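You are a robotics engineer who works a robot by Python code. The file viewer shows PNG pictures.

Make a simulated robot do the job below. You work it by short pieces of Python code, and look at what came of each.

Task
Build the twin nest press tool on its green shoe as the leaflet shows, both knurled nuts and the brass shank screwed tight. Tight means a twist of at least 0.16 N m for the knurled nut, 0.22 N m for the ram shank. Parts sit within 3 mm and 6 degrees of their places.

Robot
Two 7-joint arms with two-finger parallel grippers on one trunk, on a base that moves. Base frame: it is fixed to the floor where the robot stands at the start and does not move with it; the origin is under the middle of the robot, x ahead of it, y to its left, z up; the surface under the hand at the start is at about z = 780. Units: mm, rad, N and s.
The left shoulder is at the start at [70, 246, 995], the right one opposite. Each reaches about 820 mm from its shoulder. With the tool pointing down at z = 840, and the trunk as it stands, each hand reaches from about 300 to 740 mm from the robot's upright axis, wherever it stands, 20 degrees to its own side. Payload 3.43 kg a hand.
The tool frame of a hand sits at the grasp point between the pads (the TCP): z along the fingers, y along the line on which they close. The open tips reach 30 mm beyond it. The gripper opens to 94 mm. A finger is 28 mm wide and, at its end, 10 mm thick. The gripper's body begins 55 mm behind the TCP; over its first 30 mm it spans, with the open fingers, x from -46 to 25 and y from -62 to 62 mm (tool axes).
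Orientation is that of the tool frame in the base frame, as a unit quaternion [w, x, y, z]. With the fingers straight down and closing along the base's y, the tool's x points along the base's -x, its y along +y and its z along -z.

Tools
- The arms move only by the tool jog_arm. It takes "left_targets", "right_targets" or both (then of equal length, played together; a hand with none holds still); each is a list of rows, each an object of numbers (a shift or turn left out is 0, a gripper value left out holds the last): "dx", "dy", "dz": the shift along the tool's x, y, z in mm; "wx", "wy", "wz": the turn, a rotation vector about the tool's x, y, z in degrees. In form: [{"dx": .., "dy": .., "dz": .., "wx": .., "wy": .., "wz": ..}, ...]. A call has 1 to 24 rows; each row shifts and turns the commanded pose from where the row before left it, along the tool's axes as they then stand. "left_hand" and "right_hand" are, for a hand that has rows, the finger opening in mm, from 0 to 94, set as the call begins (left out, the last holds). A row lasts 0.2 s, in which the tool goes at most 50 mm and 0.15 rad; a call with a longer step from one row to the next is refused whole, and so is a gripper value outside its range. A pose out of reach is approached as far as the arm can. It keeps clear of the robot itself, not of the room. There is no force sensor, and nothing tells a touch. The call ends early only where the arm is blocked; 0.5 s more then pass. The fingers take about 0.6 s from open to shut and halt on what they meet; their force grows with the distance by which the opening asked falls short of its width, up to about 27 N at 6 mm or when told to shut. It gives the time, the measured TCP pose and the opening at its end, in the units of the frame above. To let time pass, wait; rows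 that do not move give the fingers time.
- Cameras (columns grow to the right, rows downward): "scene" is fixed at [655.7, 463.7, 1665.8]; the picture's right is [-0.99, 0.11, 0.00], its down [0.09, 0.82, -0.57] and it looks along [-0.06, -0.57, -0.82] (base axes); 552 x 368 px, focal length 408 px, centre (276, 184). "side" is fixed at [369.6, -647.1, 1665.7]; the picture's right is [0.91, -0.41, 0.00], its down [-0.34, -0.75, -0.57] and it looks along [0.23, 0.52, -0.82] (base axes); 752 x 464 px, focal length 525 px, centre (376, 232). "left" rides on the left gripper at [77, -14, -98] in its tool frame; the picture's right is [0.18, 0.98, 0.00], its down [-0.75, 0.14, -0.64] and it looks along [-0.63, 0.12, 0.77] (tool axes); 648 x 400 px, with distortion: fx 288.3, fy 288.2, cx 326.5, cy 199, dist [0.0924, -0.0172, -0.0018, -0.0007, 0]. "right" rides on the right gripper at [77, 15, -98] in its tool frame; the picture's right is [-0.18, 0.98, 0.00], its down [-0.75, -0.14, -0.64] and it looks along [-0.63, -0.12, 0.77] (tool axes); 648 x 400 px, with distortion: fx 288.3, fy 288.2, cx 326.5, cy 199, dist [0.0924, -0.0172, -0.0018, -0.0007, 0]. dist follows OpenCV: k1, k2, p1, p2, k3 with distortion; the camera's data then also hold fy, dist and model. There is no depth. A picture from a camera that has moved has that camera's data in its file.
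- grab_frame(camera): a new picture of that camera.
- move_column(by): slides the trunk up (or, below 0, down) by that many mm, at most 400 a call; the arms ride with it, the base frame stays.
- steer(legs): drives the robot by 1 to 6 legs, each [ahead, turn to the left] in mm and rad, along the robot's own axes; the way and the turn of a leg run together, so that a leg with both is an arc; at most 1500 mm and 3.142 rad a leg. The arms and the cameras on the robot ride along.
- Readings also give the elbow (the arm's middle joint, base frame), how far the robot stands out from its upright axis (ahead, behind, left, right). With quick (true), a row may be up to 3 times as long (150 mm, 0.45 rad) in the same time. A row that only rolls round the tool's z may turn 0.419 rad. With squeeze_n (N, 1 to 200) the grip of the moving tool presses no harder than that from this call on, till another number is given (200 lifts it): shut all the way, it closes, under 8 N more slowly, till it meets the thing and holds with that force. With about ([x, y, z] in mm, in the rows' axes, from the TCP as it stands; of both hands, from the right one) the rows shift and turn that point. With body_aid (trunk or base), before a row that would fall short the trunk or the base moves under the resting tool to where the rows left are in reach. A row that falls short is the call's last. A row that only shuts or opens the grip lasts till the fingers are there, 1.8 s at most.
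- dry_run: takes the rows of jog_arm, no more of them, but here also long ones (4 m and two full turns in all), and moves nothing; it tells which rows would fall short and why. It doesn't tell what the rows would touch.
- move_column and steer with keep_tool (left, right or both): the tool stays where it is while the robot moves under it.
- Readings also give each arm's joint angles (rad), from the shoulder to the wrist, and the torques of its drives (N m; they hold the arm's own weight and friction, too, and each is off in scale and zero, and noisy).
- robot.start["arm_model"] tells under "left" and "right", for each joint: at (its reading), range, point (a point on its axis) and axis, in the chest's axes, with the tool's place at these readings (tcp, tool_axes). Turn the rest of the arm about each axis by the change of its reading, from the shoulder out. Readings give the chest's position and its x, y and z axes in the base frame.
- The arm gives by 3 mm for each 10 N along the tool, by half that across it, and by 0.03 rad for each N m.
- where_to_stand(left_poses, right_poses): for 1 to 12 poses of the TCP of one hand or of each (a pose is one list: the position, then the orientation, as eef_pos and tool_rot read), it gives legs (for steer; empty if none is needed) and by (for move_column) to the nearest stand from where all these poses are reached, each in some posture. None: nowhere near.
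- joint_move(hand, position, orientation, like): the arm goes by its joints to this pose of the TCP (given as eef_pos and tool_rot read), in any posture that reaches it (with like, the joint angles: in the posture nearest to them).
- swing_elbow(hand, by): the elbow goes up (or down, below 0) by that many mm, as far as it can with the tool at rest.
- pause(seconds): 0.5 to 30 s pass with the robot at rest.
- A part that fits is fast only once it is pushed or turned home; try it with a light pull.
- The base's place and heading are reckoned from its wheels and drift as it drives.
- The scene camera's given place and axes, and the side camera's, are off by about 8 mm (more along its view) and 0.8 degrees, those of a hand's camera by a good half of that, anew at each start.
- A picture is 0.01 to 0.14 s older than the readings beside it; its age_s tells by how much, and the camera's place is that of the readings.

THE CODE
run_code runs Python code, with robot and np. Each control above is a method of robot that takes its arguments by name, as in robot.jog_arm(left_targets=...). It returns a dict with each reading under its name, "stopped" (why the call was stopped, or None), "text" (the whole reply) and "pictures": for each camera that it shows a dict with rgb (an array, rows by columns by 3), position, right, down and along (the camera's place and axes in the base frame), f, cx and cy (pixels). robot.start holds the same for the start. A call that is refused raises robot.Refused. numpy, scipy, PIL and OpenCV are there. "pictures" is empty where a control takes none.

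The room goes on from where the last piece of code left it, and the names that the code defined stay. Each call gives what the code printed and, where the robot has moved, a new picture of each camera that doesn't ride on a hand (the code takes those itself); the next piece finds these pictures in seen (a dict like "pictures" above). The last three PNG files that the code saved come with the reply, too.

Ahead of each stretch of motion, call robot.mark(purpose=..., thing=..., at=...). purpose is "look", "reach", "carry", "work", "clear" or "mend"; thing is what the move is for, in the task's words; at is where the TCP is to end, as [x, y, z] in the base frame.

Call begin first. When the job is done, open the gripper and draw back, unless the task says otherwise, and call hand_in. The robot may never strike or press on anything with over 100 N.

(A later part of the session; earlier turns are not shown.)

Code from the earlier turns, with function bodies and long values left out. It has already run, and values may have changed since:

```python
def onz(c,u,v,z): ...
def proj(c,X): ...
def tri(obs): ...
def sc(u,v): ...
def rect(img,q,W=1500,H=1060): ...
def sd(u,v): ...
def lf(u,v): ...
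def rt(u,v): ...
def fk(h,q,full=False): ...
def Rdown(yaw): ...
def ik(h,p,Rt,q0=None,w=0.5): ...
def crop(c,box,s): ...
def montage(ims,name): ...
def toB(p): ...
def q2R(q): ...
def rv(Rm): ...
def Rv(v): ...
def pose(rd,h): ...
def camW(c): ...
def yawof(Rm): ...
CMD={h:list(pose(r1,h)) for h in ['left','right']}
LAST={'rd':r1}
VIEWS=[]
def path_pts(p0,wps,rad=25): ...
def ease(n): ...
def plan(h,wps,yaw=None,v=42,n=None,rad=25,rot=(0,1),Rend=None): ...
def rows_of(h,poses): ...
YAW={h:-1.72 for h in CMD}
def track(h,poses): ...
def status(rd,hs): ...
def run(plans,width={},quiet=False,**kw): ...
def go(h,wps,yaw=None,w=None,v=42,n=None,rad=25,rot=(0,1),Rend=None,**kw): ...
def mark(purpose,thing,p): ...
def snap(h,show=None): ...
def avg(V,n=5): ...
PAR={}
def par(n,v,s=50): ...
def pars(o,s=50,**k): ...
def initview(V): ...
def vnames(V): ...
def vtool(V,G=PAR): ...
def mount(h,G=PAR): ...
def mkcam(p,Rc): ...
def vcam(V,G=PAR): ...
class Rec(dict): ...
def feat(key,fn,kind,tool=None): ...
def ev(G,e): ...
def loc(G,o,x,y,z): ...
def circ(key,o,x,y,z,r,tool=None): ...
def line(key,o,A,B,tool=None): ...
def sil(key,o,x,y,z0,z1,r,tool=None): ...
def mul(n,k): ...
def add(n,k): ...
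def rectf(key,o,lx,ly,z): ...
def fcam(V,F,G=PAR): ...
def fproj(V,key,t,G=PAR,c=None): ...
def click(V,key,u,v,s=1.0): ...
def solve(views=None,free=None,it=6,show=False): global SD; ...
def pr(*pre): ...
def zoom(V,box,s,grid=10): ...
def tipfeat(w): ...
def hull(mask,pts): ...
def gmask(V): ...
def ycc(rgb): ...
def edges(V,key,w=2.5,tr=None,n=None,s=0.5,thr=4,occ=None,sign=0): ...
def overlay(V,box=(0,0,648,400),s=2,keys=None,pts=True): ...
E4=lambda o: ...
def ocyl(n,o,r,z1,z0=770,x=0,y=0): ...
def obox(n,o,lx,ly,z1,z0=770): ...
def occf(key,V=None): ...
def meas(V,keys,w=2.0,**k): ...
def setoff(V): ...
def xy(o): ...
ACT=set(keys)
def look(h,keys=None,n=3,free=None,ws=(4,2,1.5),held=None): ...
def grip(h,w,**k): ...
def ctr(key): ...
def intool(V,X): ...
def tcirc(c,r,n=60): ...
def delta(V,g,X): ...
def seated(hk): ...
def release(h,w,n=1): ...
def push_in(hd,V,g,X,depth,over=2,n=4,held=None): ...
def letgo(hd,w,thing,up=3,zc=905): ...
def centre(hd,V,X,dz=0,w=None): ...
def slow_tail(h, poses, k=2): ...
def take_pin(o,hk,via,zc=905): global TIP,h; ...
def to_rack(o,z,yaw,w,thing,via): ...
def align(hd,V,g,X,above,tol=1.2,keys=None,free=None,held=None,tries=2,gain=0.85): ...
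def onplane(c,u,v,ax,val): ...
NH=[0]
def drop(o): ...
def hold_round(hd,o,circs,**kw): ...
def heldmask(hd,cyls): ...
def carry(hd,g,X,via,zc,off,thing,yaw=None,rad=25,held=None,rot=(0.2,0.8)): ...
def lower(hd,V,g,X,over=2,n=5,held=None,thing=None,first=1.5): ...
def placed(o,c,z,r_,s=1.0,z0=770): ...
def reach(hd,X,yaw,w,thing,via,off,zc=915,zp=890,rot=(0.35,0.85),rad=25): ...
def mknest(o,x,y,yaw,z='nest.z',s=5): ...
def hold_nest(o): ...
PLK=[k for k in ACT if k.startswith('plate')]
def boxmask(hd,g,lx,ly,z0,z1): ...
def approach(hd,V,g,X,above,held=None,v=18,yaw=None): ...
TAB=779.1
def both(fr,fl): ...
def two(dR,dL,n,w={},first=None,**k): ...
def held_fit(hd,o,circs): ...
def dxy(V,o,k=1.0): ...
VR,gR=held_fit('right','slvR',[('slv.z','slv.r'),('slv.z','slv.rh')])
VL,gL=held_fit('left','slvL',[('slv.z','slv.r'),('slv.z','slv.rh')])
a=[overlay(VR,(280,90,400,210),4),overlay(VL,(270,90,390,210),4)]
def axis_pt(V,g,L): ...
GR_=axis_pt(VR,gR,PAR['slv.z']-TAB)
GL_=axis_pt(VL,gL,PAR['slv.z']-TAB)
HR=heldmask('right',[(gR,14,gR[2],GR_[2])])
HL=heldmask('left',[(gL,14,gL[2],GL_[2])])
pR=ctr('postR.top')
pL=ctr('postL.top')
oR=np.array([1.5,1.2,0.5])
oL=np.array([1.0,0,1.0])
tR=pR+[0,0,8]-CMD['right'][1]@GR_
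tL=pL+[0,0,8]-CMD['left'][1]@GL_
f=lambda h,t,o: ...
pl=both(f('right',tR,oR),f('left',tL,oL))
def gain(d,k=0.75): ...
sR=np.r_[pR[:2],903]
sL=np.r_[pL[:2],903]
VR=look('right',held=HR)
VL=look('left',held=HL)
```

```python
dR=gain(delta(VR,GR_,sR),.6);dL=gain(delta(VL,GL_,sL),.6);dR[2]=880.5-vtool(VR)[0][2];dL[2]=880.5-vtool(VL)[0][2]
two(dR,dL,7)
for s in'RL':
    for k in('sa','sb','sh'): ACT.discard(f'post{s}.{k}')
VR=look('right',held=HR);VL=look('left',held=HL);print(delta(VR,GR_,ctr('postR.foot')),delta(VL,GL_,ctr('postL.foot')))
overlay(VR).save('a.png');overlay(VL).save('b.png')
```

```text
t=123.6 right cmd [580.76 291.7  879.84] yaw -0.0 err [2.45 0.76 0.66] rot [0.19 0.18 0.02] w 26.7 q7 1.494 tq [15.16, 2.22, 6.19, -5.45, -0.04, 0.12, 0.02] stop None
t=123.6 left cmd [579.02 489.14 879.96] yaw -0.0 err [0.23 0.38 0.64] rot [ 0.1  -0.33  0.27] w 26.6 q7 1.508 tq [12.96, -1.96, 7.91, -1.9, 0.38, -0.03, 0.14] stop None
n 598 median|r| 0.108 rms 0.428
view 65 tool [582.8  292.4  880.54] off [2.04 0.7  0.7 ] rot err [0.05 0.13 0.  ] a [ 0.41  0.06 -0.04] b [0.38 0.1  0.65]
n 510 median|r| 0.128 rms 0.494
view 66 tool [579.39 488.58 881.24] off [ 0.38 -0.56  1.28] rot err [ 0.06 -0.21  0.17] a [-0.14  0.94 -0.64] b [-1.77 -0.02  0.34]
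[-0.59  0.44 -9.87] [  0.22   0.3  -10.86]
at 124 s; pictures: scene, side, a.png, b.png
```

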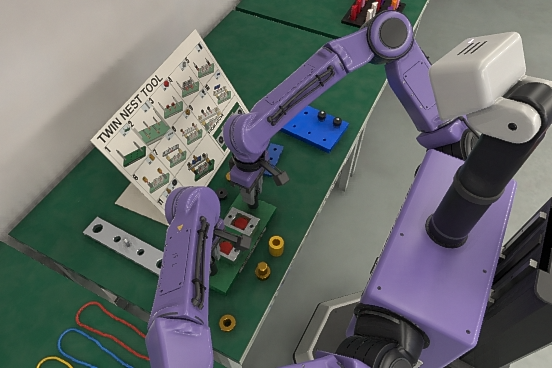

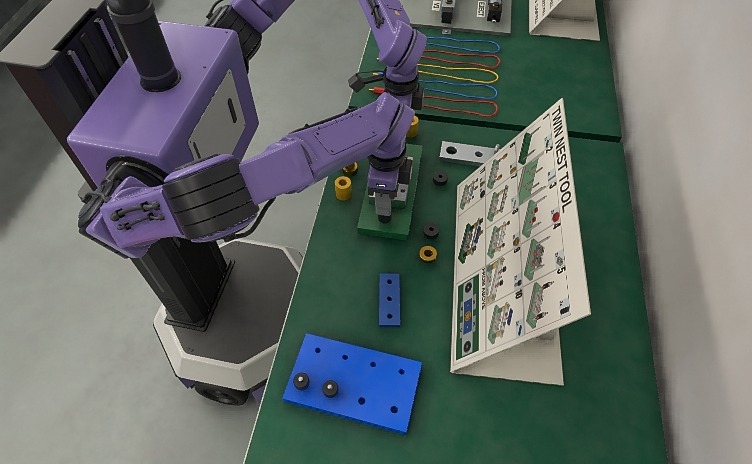

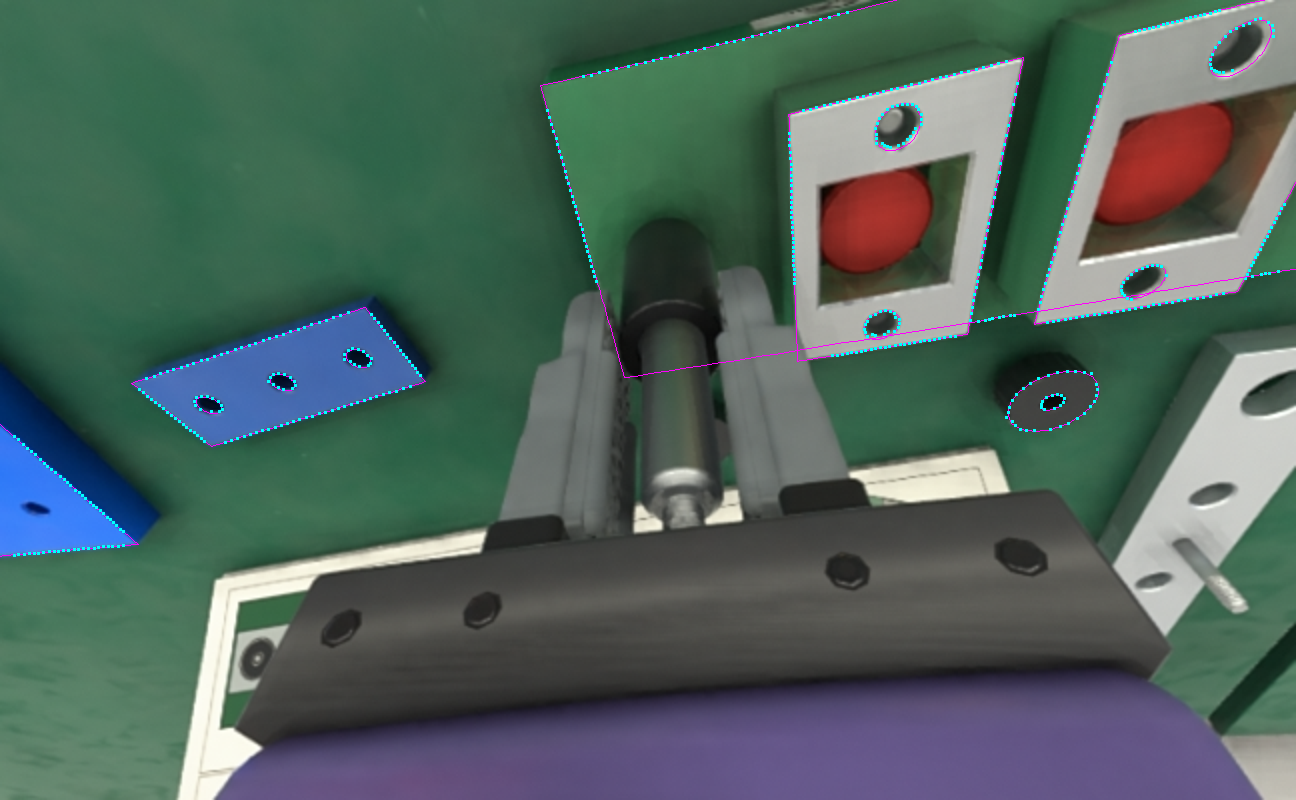

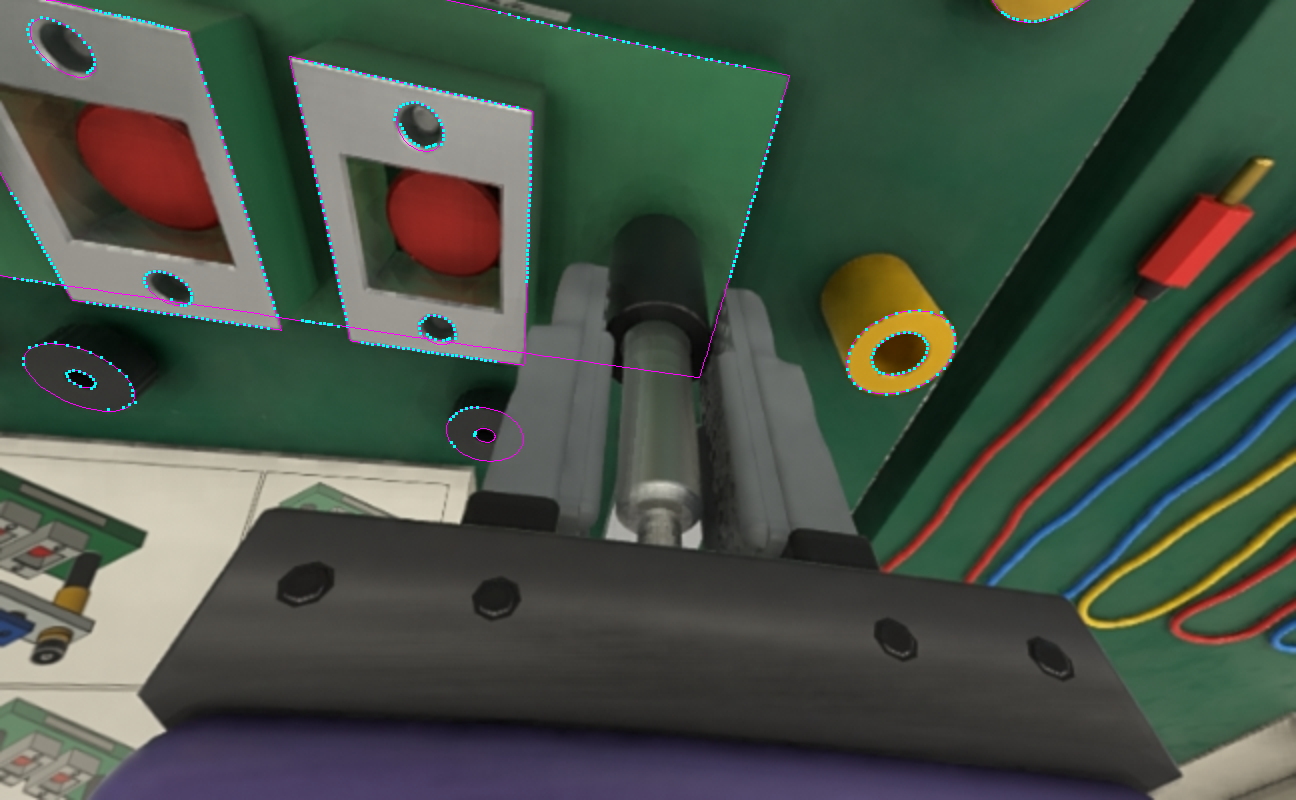

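```python
mark('clear','black sleeves',np.r_[pR[:2],905])
two(np.zeros(3),np.zeros(3),1,{'right':48,'left':48},quiet=True)
par('slvp.z',PAR['shoe.z']+PAR['slv.z']-TAB,2)
for s,p_ in(('R',pR),('L',pL)):
    pars('sp'+s,0.6,x=p_[0],y=p_[1]);circ('sp'+s,'sp'+s,0,0,'slvp.z','slv.r');ocyl('sp'+s,'sp'+s,14,'slvp.z');ACT.update([f'post{s}.sh'])
tR=np.r_[xy('yelR'),864];tL=np.r_[xy('yelL'),864];oR=np.array([1.9,1.0,1.0]);oL=np.array([0.8,0,1]);cR=CMD['right'][0];cL=CMD['left'][0]
mark('reach','yellow springs',np.r_[xy('yelR'),837])
pl=both(lambda n:plan('right',[np.r_[cR[:2],910],[525,cR[1],915],np.r_[tR[:2]-oR[:2],900],tR-oR],n=n,rad=20),lambda n:plan('left',[np.r_[cL[:2],982],np.r_[tL[:2]-oL[:2],975],tL-oL],n=n,rad=22))
run({h:slow_tail(h,p,1) for h,p in pl.items()})
VR=look('right');VL=look('left')
print(intool(VR,np.r_[xy('yelR'),PAR['yel.z']]),intool(VL,np.r_[xy('yelL'),PAR['yel.z']]))
overlay(VR,keys=list(ACT)+['spR','spL']).save('a.png');overlay(VL,keys=list(ACT)+['spR','spL']).save('b.png')
```

```text
t=126.6 right cmd [479.76 361.67 863.  ] yaw -0.0 err [1.1  2.06 1.5 ] rot [0.04 0.25 0.02] w 47.2 q7 1.714 tq [11.93, 4.32, 5.17, -5.27, -0.01, 0.13, 0.02] stop None
t=126.6 left cmd [596.09 575.2  863.  ] yaw -0.0 err [-1.37  0.99  0.4 ] rot [ 0.1  -0.33  0.27] w 47.7 q7 1.353 tq [12.71, -4.79, 8.11, -2.1, -0.05, -0.14, 0.13] stop None
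n 351 median|r| 0.13 rms 0.472
view 67 tool [481.42 362.48 864.12] off [1.65 0.81 1.12] rot err [-0.01  0.14 -0.01] a [-0.56  1.24  0.38] b [ 0.09 -0.71  0.56]
n 217 median|r| 0.106 rms 0.366
view 68 tool [595.33 575.37 864.06] off [-0.76  0.17  1.06] rot err [ 0.08 -0.22  0.2 ] a [-0.61  0.83 -0.66] b [ 0.26  0.32 -0.38]
[-0.36  0.2  45.04] [-1.39 -0.24 44.99]
at 127 s; pictures: scene, side, a.png, b.png
```

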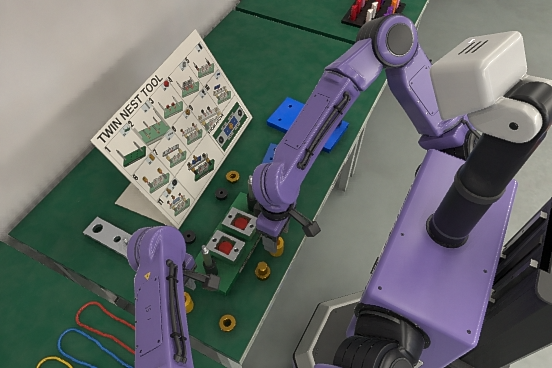

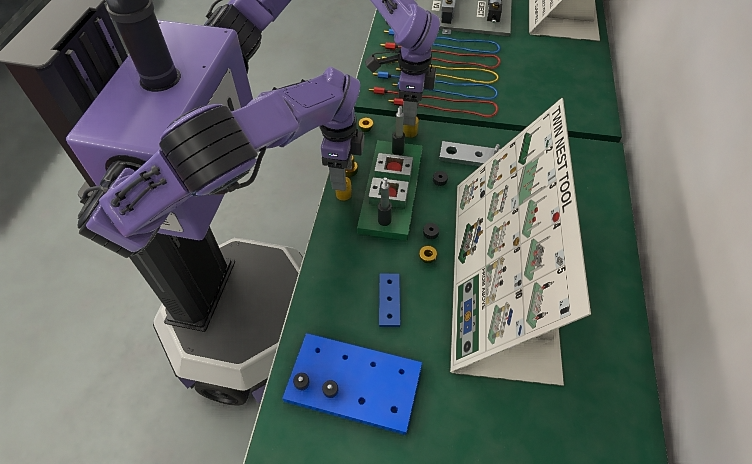

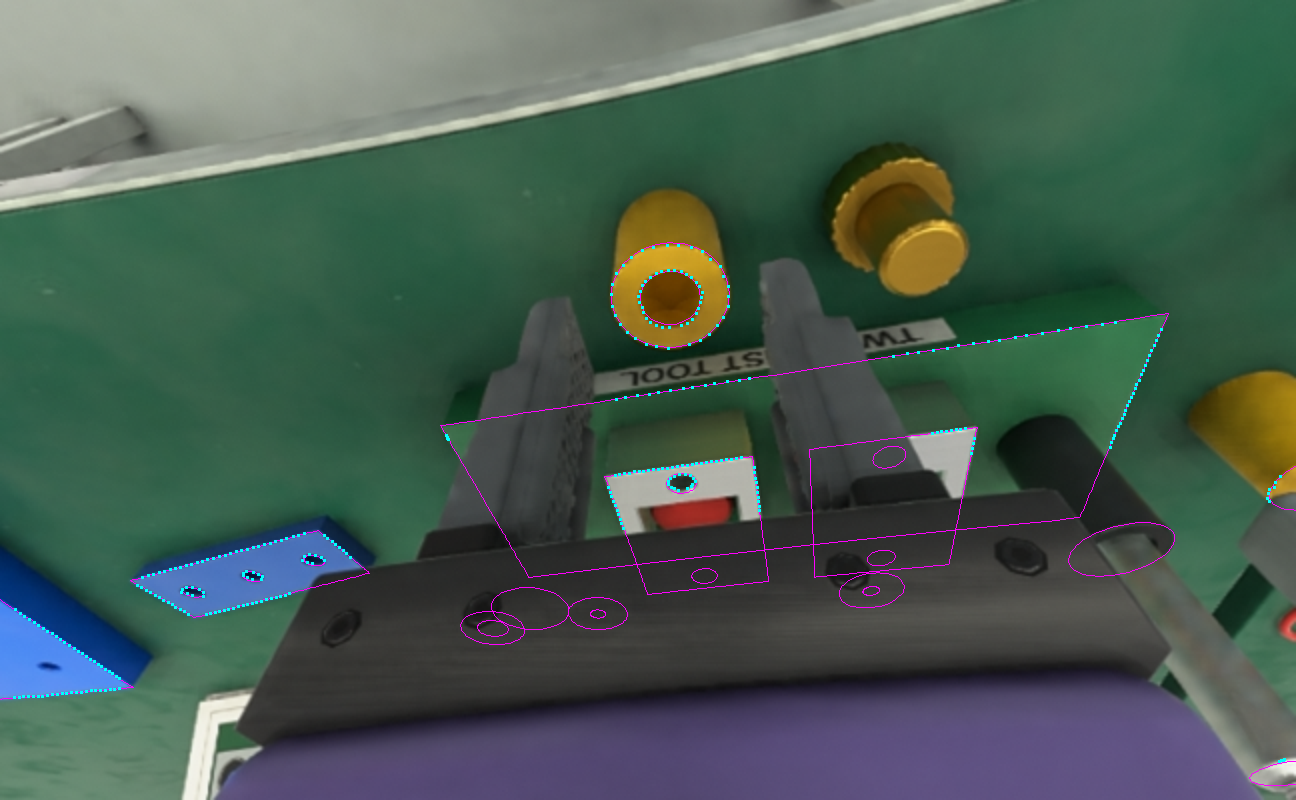

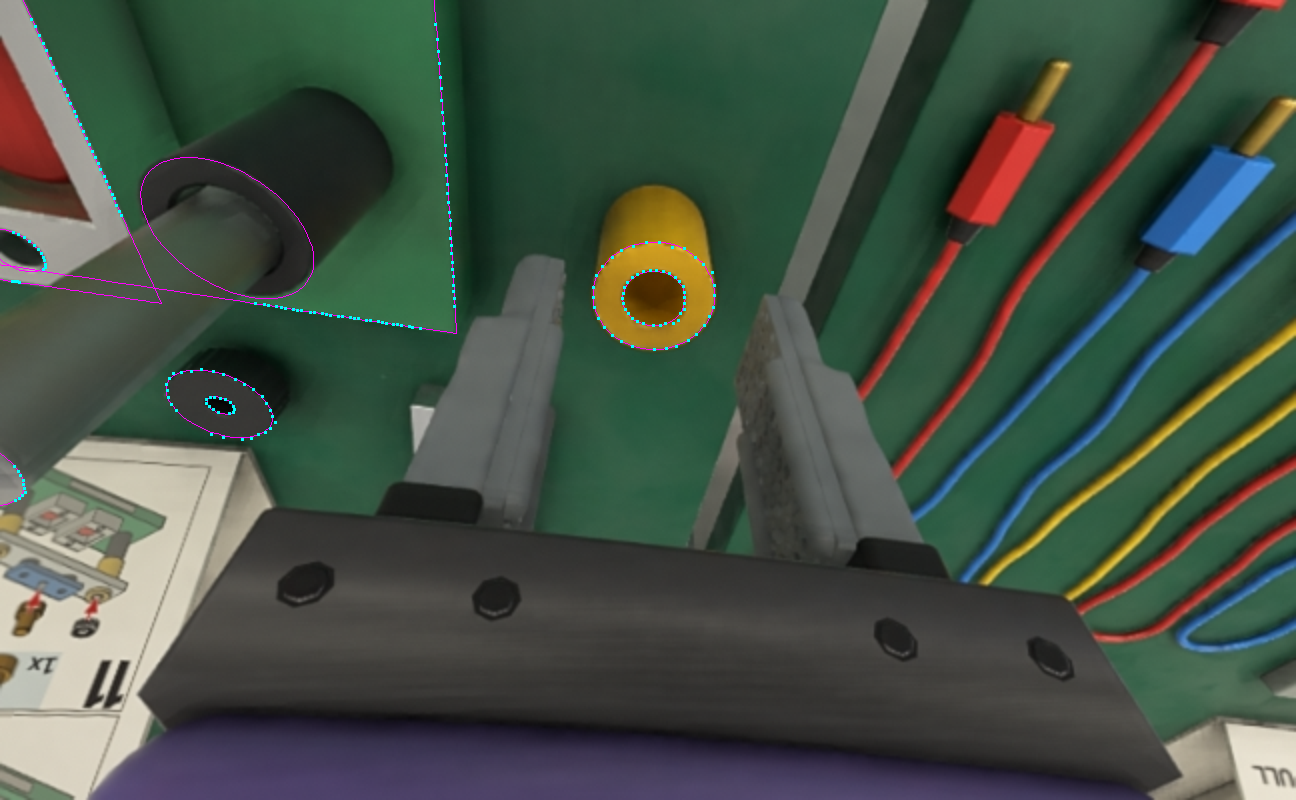

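```python
ACT.update(['spR','spL'])
dR=gain(np.r_[xy('yelR'),836.5]-vtool(VR)[0]);dL=gain(np.r_[xy('yelL'),836.5]-vtool(VL)[0])
two(dR,dL,4,first=8,quiet=True)
two(np.zeros(3),np.zeros(3),1,{'right':0,'left':0},quiet=True);drop('yelR');drop('yelL')
VR,gR=held_fit('right','yelR',[('yel.z','yel.r'),('yel.z','yel.rh')]);VL,gL=held_fit('left','yelL',[('yel.z','yel.r'),('yel.z','yel.rh')])
a=[overlay(VR,(280,90,400,210),4),overlay(VL,(270,90,390,210),4)]
GR_=axis_pt(VR,gR,PAR['yel.z']-TAB);GL_=axis_pt(VL,gL,PAR['yel.z']-TAB);print(GR_,GL_)
HR=heldmask('right',[(gR,17,gR[2],GR_[2])]);HL=heldmask('left',[(gL,17,gL[2],GL_[2])])
oR=np.array([2.0,1.0,1]);oL=np.array([0.3,0.1,0.5])
tR=pR+[0,0,8]-CMD['right'][1]@GR_;tL=pL+[0,0,8]-CMD['left'][1]@GL_
mark('carry','yellow springs',np.r_[pR[:2],908])
f=lambda h,t,o:(lambda n:plan(h,[np.r_[CMD[h][0][:2],t[2]+8],np.r_[t[:2]-o[:2],t[2]+8],t-o],n=n,rad=40))
pl=both(f('right',tR,oR),f('left',tL,oL));run({h:slow_tail(h,p,1) for h,p in pl.items()})
VR=look('right',held=HR);VL=look('left',held=HL);print(delta(VR,GR_,pR),delta(VL,GL_,pL))
montage(a+[zoom(VR,(280,90,400,210),4),zoom(VL,(270,90,390,210),4)],'c.png');overlay(VR).save('a.png')
```

```text
n 267 median|r| 0.112 rms 0.411
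view 69 tool [481.62 363.   835.76] off [1.68 1.19 0.37] rot err [-0.05  0.22  0.  ] a [-0.74  0.5   1.24] b [-0.08 -0.96 -0.35]
right grip [-0.29  0.12 16.68] shifted [0.19 0.44] w 32.5
n 189 median|r| 0.195 rms 0.517
view 70 tool [598.63 575.15 835.79] off [1.37 0.08 0.35] rot err [ 0.01 -0.2   0.17] a [-0.57  0.4   0.91] b [-0.51 -0.96  0.47]
left grip [ 1.8   0.03 16.71] shifted [-0.   -0.02] w 32.7
[-0.45  0.16 56.65] [ 1.94  0.02 56.68]
t=131.8 right cmd [580.11 291.86 994.2 ] yaw -0.0 err [ 0.43  1.32 -1.7 ] rot [0.   0.   0.02] w 32.5 q7 1.553 tq [14.55, 2.27, 5.7, -6.26, 0.08, 0.08, 0.02] stop None
t=131.8 left cmd [582.29 488.91 994.73] yaw -0.0 err [-0.03 -1.34 -0.73] rot [ 0.1  -0.33  0.27] w 32.7 q7 1.522 tq [13.56, -2.52, 7.19, -4.6, 0.0, -0.22, 0.11] stop None
n 570 median|r| 0.088 rms 0.325
view 71 tool [581.3  293.46 993.17] off [ 1.18  1.59 -1.02] rot err [ 0.09 -0.03  0.03] a [-0.75 -0.27 -0.67] b [-0.16 -1.02  0.47]
n 427 median|r| 0.106 rms 0.384
view 72 tool [581.76 488.23 994.38] off [-0.53 -0.68 -0.34] rot err [ 0.07 -0.28  0.16] a [ 0.51 -0.66 -0.38] b [ 0.08 -0.71 -0.79]
[ 0.78 -0.68 -5.98] [ 0.55  0.72 -7.15]
at 132 s; pictures: scene, side, c.png, a.png
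```

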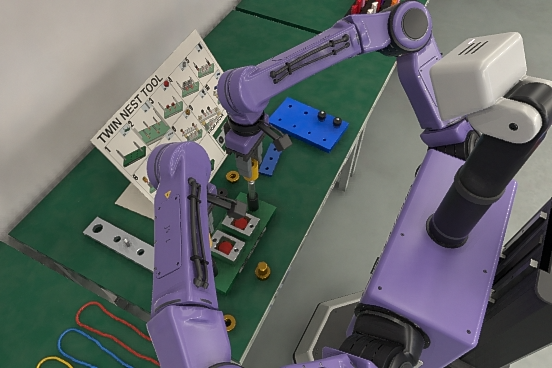

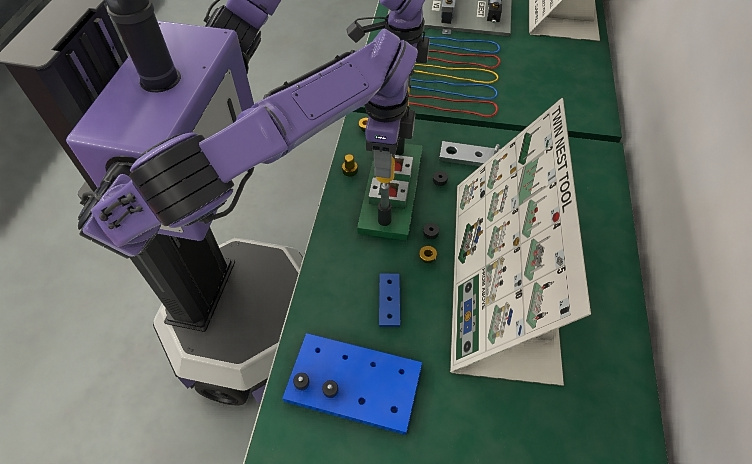

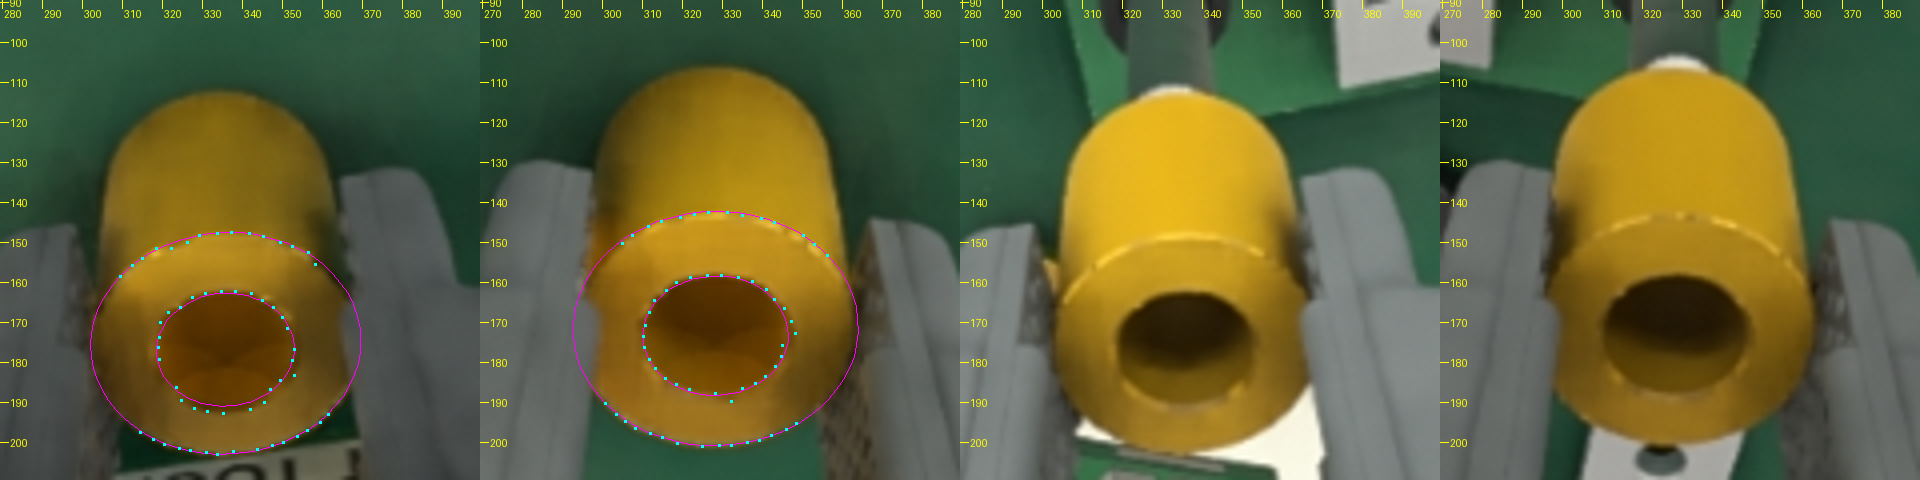

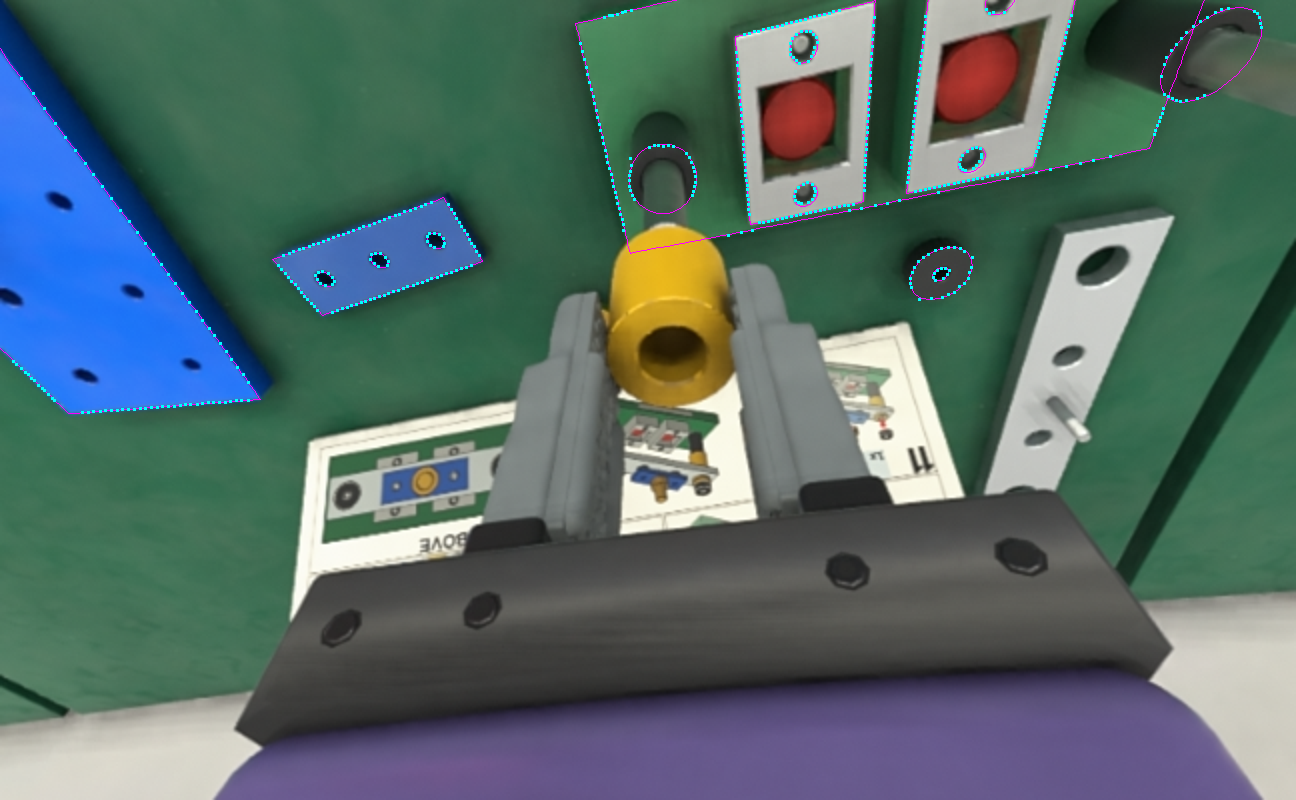

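```python
mark('work','yellow springs',np.r_[pR[:2],908])
two(gain(delta(VR,GR_,sR),.7),gain(delta(VL,GL_,sL),.7),6,first=4)
VR=look('right',held=HR);VL=look('left',held=HL);eR,eL=delta(VR,GR_,sR),delta(VL,GL_,sL);print(eR,eL)
a=[zoom(VR,(280,90,400,210),4),zoom(VL,(270,90,390,210),4)]
if eR[2]>-2.5 and eL[2]>-2.5:
    qR=np.r_[pR[:2],PAR['slvp.z']];qL=np.r_[pL[:2],PAR['slvp.z']];ACT.discard('spR');ACT.discard('spL');ACT.discard('postR.sh');ACT.discard('postL.sh')
    two(gain(delta(VR,GR_,qR),.5)-[0,0,1.5],gain(delta(VL,GL_,qL),.5)-[0,0,1.5],6)
    VR=look('right',held=HR);VL=look('left',held=HL);print(delta(VR,GR_,qR),delta(VL,GL_,qL))
montage(a+[zoom(VR,(280,90,400,210),4),zoom(VL,(270,90,390,210),4)],'c.png');overlay(VL).save('a.png')
```

```text
t=133.4 right cmd [580.66 291.39 960.68] yaw -0.0 err [-0.61  1.1   0.12] rot [ 0.03 -0.11  0.02] w 32.5 q7 1.532 tq [14.11, 2.24, 5.8, -5.46, 0.16, 0.09, 0.01] stop None
t=133.4 left cmd [582.68 489.41 960.04] yaw -0.0 err [0.24 0.05 1.46] rot [ 0.14 -0.08  0.27] w 32.7 q7 1.513 tq [13.05, -2.07, 7.51, -5.09, -0.66, -0.15, 0.14] stop None
n 612 median|r| 0.097 rms 0.463
view 73 tool [581.24 292.77 960.33] off [ 0.57  1.38 -0.35] rot err [ 0.09 -0.1   0.04] a [-1.18 -0.28  0.47] b [0.55 0.09 0.03]
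n 441 median|r| 0.114 rms 0.5
view 74 tool [583.64 489.   961.61] off [ 0.97 -0.41  1.57] rot err [ 0.09 -0.02  0.15] a [-0.73  0.46 -0.11] b [ 1.09 -0.15 -0.53]
[ 0.78  0.   -0.67] [-1.07 -0.07 -1.92]
t=135.2 right cmd [581.05 291.39 906.13] yaw -0.0 err [0.66 1.5  1.07] rot [ 0.18 -0.19  0.13] w 32.5 q7 1.522 tq [13.97, 0.88, 5.06, -4.0, 0.4, -0.42, 0.03] stop None
t=135.2 left cmd [582.14 489.38 904.24] yaw -0.0 err [-0.49  1.77  4.56] rot [-0.01 -0.36  0.02] w 32.7 q7 1.504 tq [10.57, -2.98, 6.05, -2.55, -0.02, -0.16, 0.06] stop None
n 607 median|r| 0.096 rms 0.451
view 75 tool [581.51 292.33 907.58] off [0.46 0.94 1.45] rot err [ 0.18 -0.13  0.05] a [ 0.2   0.56 -0.38] b [ 0.48 -0.63  0.22]
n 394 median|r| 0.108 rms 0.478
view 76 tool [582.23 489.82 908.27] off [0.09 0.45 4.03] rot err [-0.09 -0.37  0.1 ] a [-0.57  1.32  0.53] b [-0.67 -0.33  0.43]
[ 0.47  0.35 -0.3 ] [-0.   -0.72 -0.95]
at 135 s; pictures: scene, side, c.png, a.png
```

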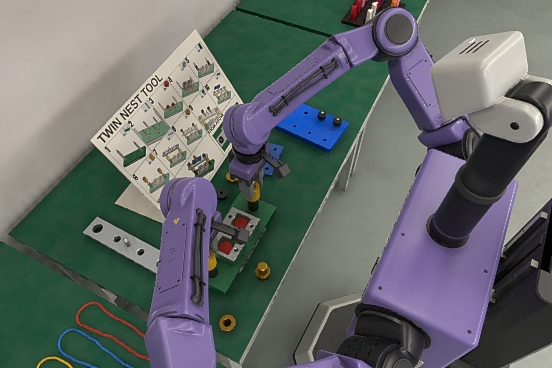

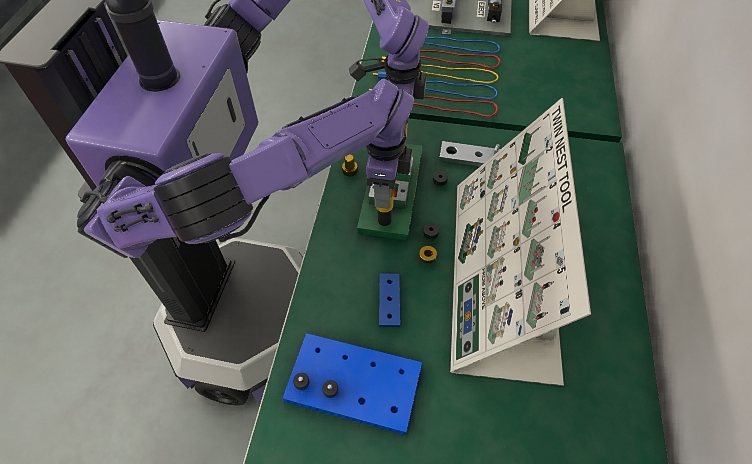

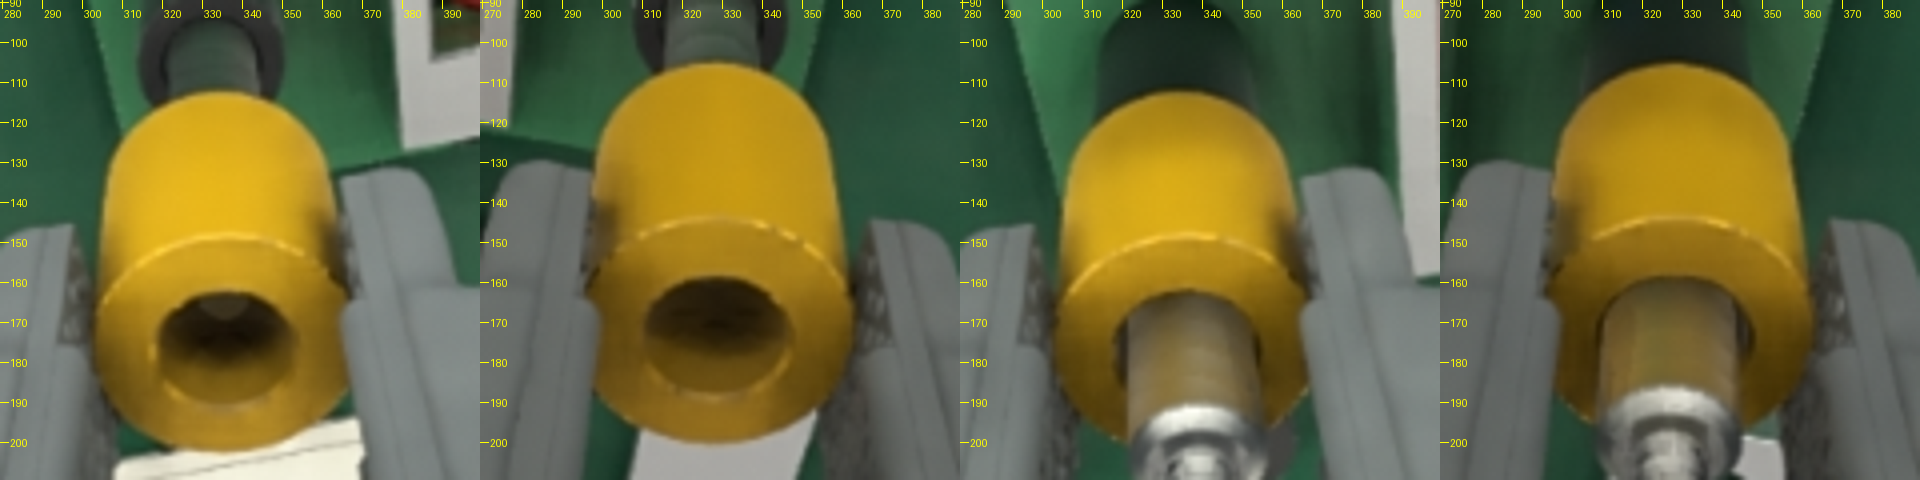

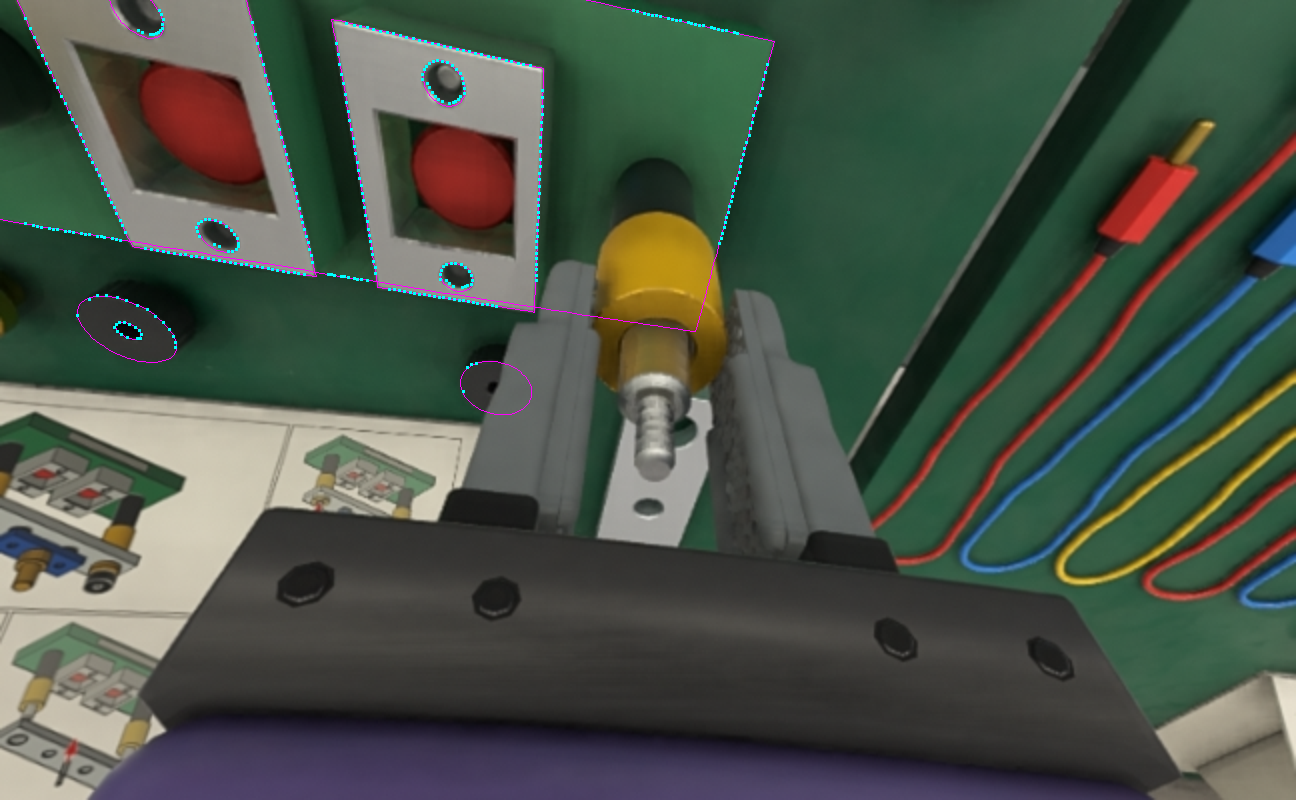

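```python
c=vcam(VIEWS[71]);c2=vcam(VIEWS[60]);c3=vcam(VIEWS[0])
BR=onz(c,310/2,441/2,TAB+2);BL=onz(c,908/2,323/2,TAB+2);print(BR,BL,onz(c3,508/2,143/2,TAB+2))
LEAF=np.array([BL,BR,BR+[152,10,255],BL+[152,10,255]])
uu,vv=np.meshgrid(np.linspace(0,1,43),np.linspace(0,1,31));LP=(LEAF[0]+uu[...,None]*(LEAF[1]-LEAF[0])+vv[...,None]*(LEAF[3]-LEAF[0])).reshape(-1,3)
pr('plate')
save_=[x.copy() for x in CMD['left']];sy=YAW['left']
tg=np.r_[xy('plate'),812];cL=CMD['left'][0]
ps=plan('left',[np.r_[cL[:2],985],[770,516,930],np.r_[tg[:2],880],tg],yaw=-1)
print(len(ps),robot.dry_run(left_targets=rows_of('left',ps))['text'])
q,e=ik('left',np.array([669,184,812-995.]),Rdown(-1),LAST['rd']['left_joint angles']);print(q,e)
CMD['left']=[tg,Rdown(-1)];YAW['left']=-1
def plate_path(): 
    c=CMD['left'][0];return [np.r_[c[:2],850],[745,520,985],[640,470,990],[581.5,391,985]]
ps2=plan('left',plate_path(),yaw=-89.4,rad=40,rot=(0.42,0.97),v=36)
CMD['left']=save_;YAW['left']=sy
from scipy.spatial import cKDTree
T=cKDTree(np.r_[LP]);TP=cKDTree([[*p_[:2],z] for p_ in(pR,pL) for z in range(800,932,4)])
pp=np.array([[x,y,33] for x in np.linspace(-122,122,25) for y in(-25,0,25)])
for p,Rm in ps2: W_=p+pp@Rm.T;print(p,round(yawof(Rm)),round(T.query(W_)[0].min()),round(TP.query(W_)[0].min()))
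```

```text
[749.67   3.9  781.1 ] [724.84 427.4  781.1 ] [722.53 426.38 781.1 ]
plate.x=796.43 plate.y=519.72 plate.yaw=-0.96 plate.lx=243.74 plate.ly=50.10 plate.z=792.76 plate.D=98.08 plate.d=36.24 plate.R=12.32 plate.r=8.13 plate.zs=825.48
11 every row is in reach
[ 1.78  0.25  1.05  0.75 -0.57 -1.7   0.91] 0.006107151342771984
[796.43 519.72 820.99] -1 68 94
[796.1  519.72 838.96] -1 67 93
[792.72 519.74 858.41] -1 66 90
[786.12 519.78 877.05] -1 65 83
[779.08 519.82 895.53] -1 64 76
[772.04 519.85 914.01] -1 63 69
[765.   519.89 932.49] -1 62 62
[757.78 519.83 950.9 ] -1 61 55
[747.8  518.14 967.76] -2 57 46
[733.33 513.43 980.14] -11 36 41
[716.   506.1  985.91] -19 10 43
[698.16 497.7  987.23] -27 20 45
[680.32 489.2  988.08] -35 30 42
[662.83 480.03 988.79] -44 53 38
[646.5  468.91 989.05] -52 77 32
[631.7  455.82 988.84] -60 102 28
[618.66 440.99 988.15] -68 126 28
[606.82 425.19 987.16] -76 150 28
[595.06 409.32 986.16] -85 175 25
[586.02 397.11 985.39] -89 186 25
[581.5 391.  985. ] -89 190 24
at 135 s; pictures: scene, side
```

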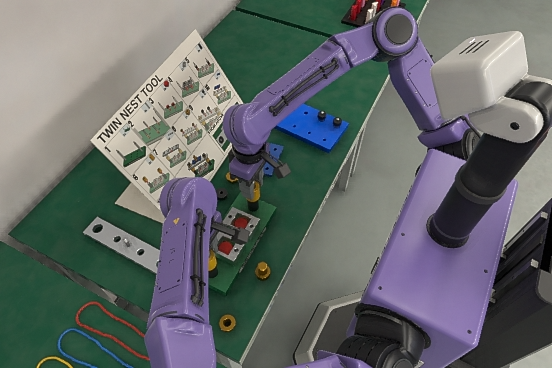

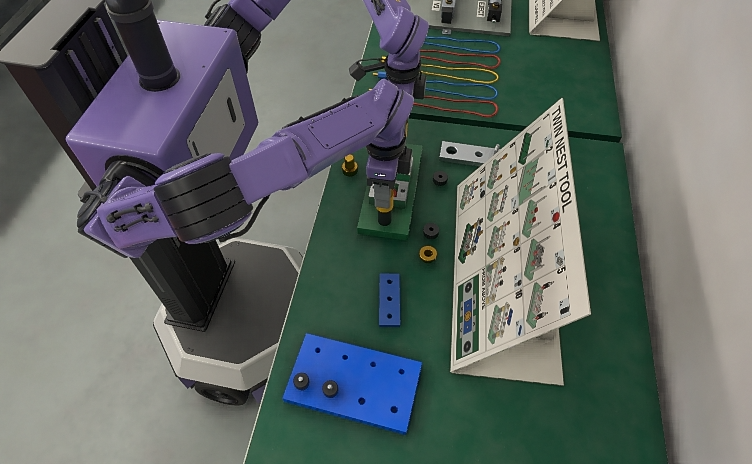

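```python
mark('clear','yellow springs',np.r_[pL[:2],975])
two(np.array([0,0,1.]),np.array([0,0,3.]),1,{'right':48,'left':66},quiet=True)
par('yelp.z',PAR['slvp.z']+PAR['yel.z']-TAB+0.5,2)
for s,p_ in(('R',pR),('L',pL)):
    pars('yp'+s,0.6,x=p_[0],y=p_[1]);circ('yp'+s,'yp'+s,0,0,'yelp.z','yel.r');ocyl('yp'+s,'yp'+s,17,'yelp.z');ACT.update([f'post{s}.sh','yp'+s])
tL=np.r_[xy('plate'),848];cR=CMD['right'][0];cL=CMD['left'][0]
mark('reach','punch plate',np.r_[xy('plate'),812])
pl=both(lambda n:plan('right',[np.r_[cR[:2],985],[585,140,975]],n=n,rad=22),lambda n:plan('left',[np.r_[cL[:2],985],[760,516,945],np.r_[tL[:2],890],tL],yaw=-1.15,n=n,rad=22))
run({h:slow_tail(h,p,1) for h,p in pl.items()})
VR=look('right',free=['yelp.','ypR.','ypL.']);pr('yelp','yp');VL=look('left',keys=PLK+['nutL','nutL.h'])
print(intool(VL,np.r_[xy('plate'),PAR['plate.z']]),PAR['plate.yaw']-yawof(vtool(VL)[1]))
overlay(VR).save('a.png');overlay(VL).save('b.png')
```

```text
t=138.6 right cmd [585. 140. 975.] yaw -0.0 err [ 1.37  2.79 -0.6 ] rot [ 0.29 -0.15  0.13] w 47.7 q7 1.398 tq [13.76, -3.59, 6.47, -5.6, 0.15, -0.02, 0.06] stop None
t=138.6 left cmd [796.43 519.72 848.  ] yaw -1.1 err [-0.91  0.16  0.5 ] rot [0.08 0.14 0.23] w 66.6 q7 0.944 tq [20.71, -0.52, 5.91, -3.2, -0.11, -0.05, 0.23] stop None
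n 487 median|r| 0.131 rms 0.339
view 77 tool [586.42 141.95 974.68] off [ 1.42  1.95 -0.32] rot err [ 0.16 -0.17  0.02] a [-0.05  0.84 -0.28] b [-0.58 -0.07 -0.03]
yelp.z=890.77(0.48)
ypR.x=582.00(0.20) ypR.y=292.68(0.35) ypL.x=580.65 ypL.y=489.04
n 168 median|r| 0.195 rms 0.382
view 78 tool [794.73 519.85 848.2 ] off [-1.69  0.13  0.2 ] rot err [0.05 0.09 0.33] a [0.78 0.04 0.3 ] b [-1.15 -1.2  -1.56]
[-1.78 -0.15 55.44] -0.13522808285754073
at 139 s; pictures: scene, side, a.png, b.png
```

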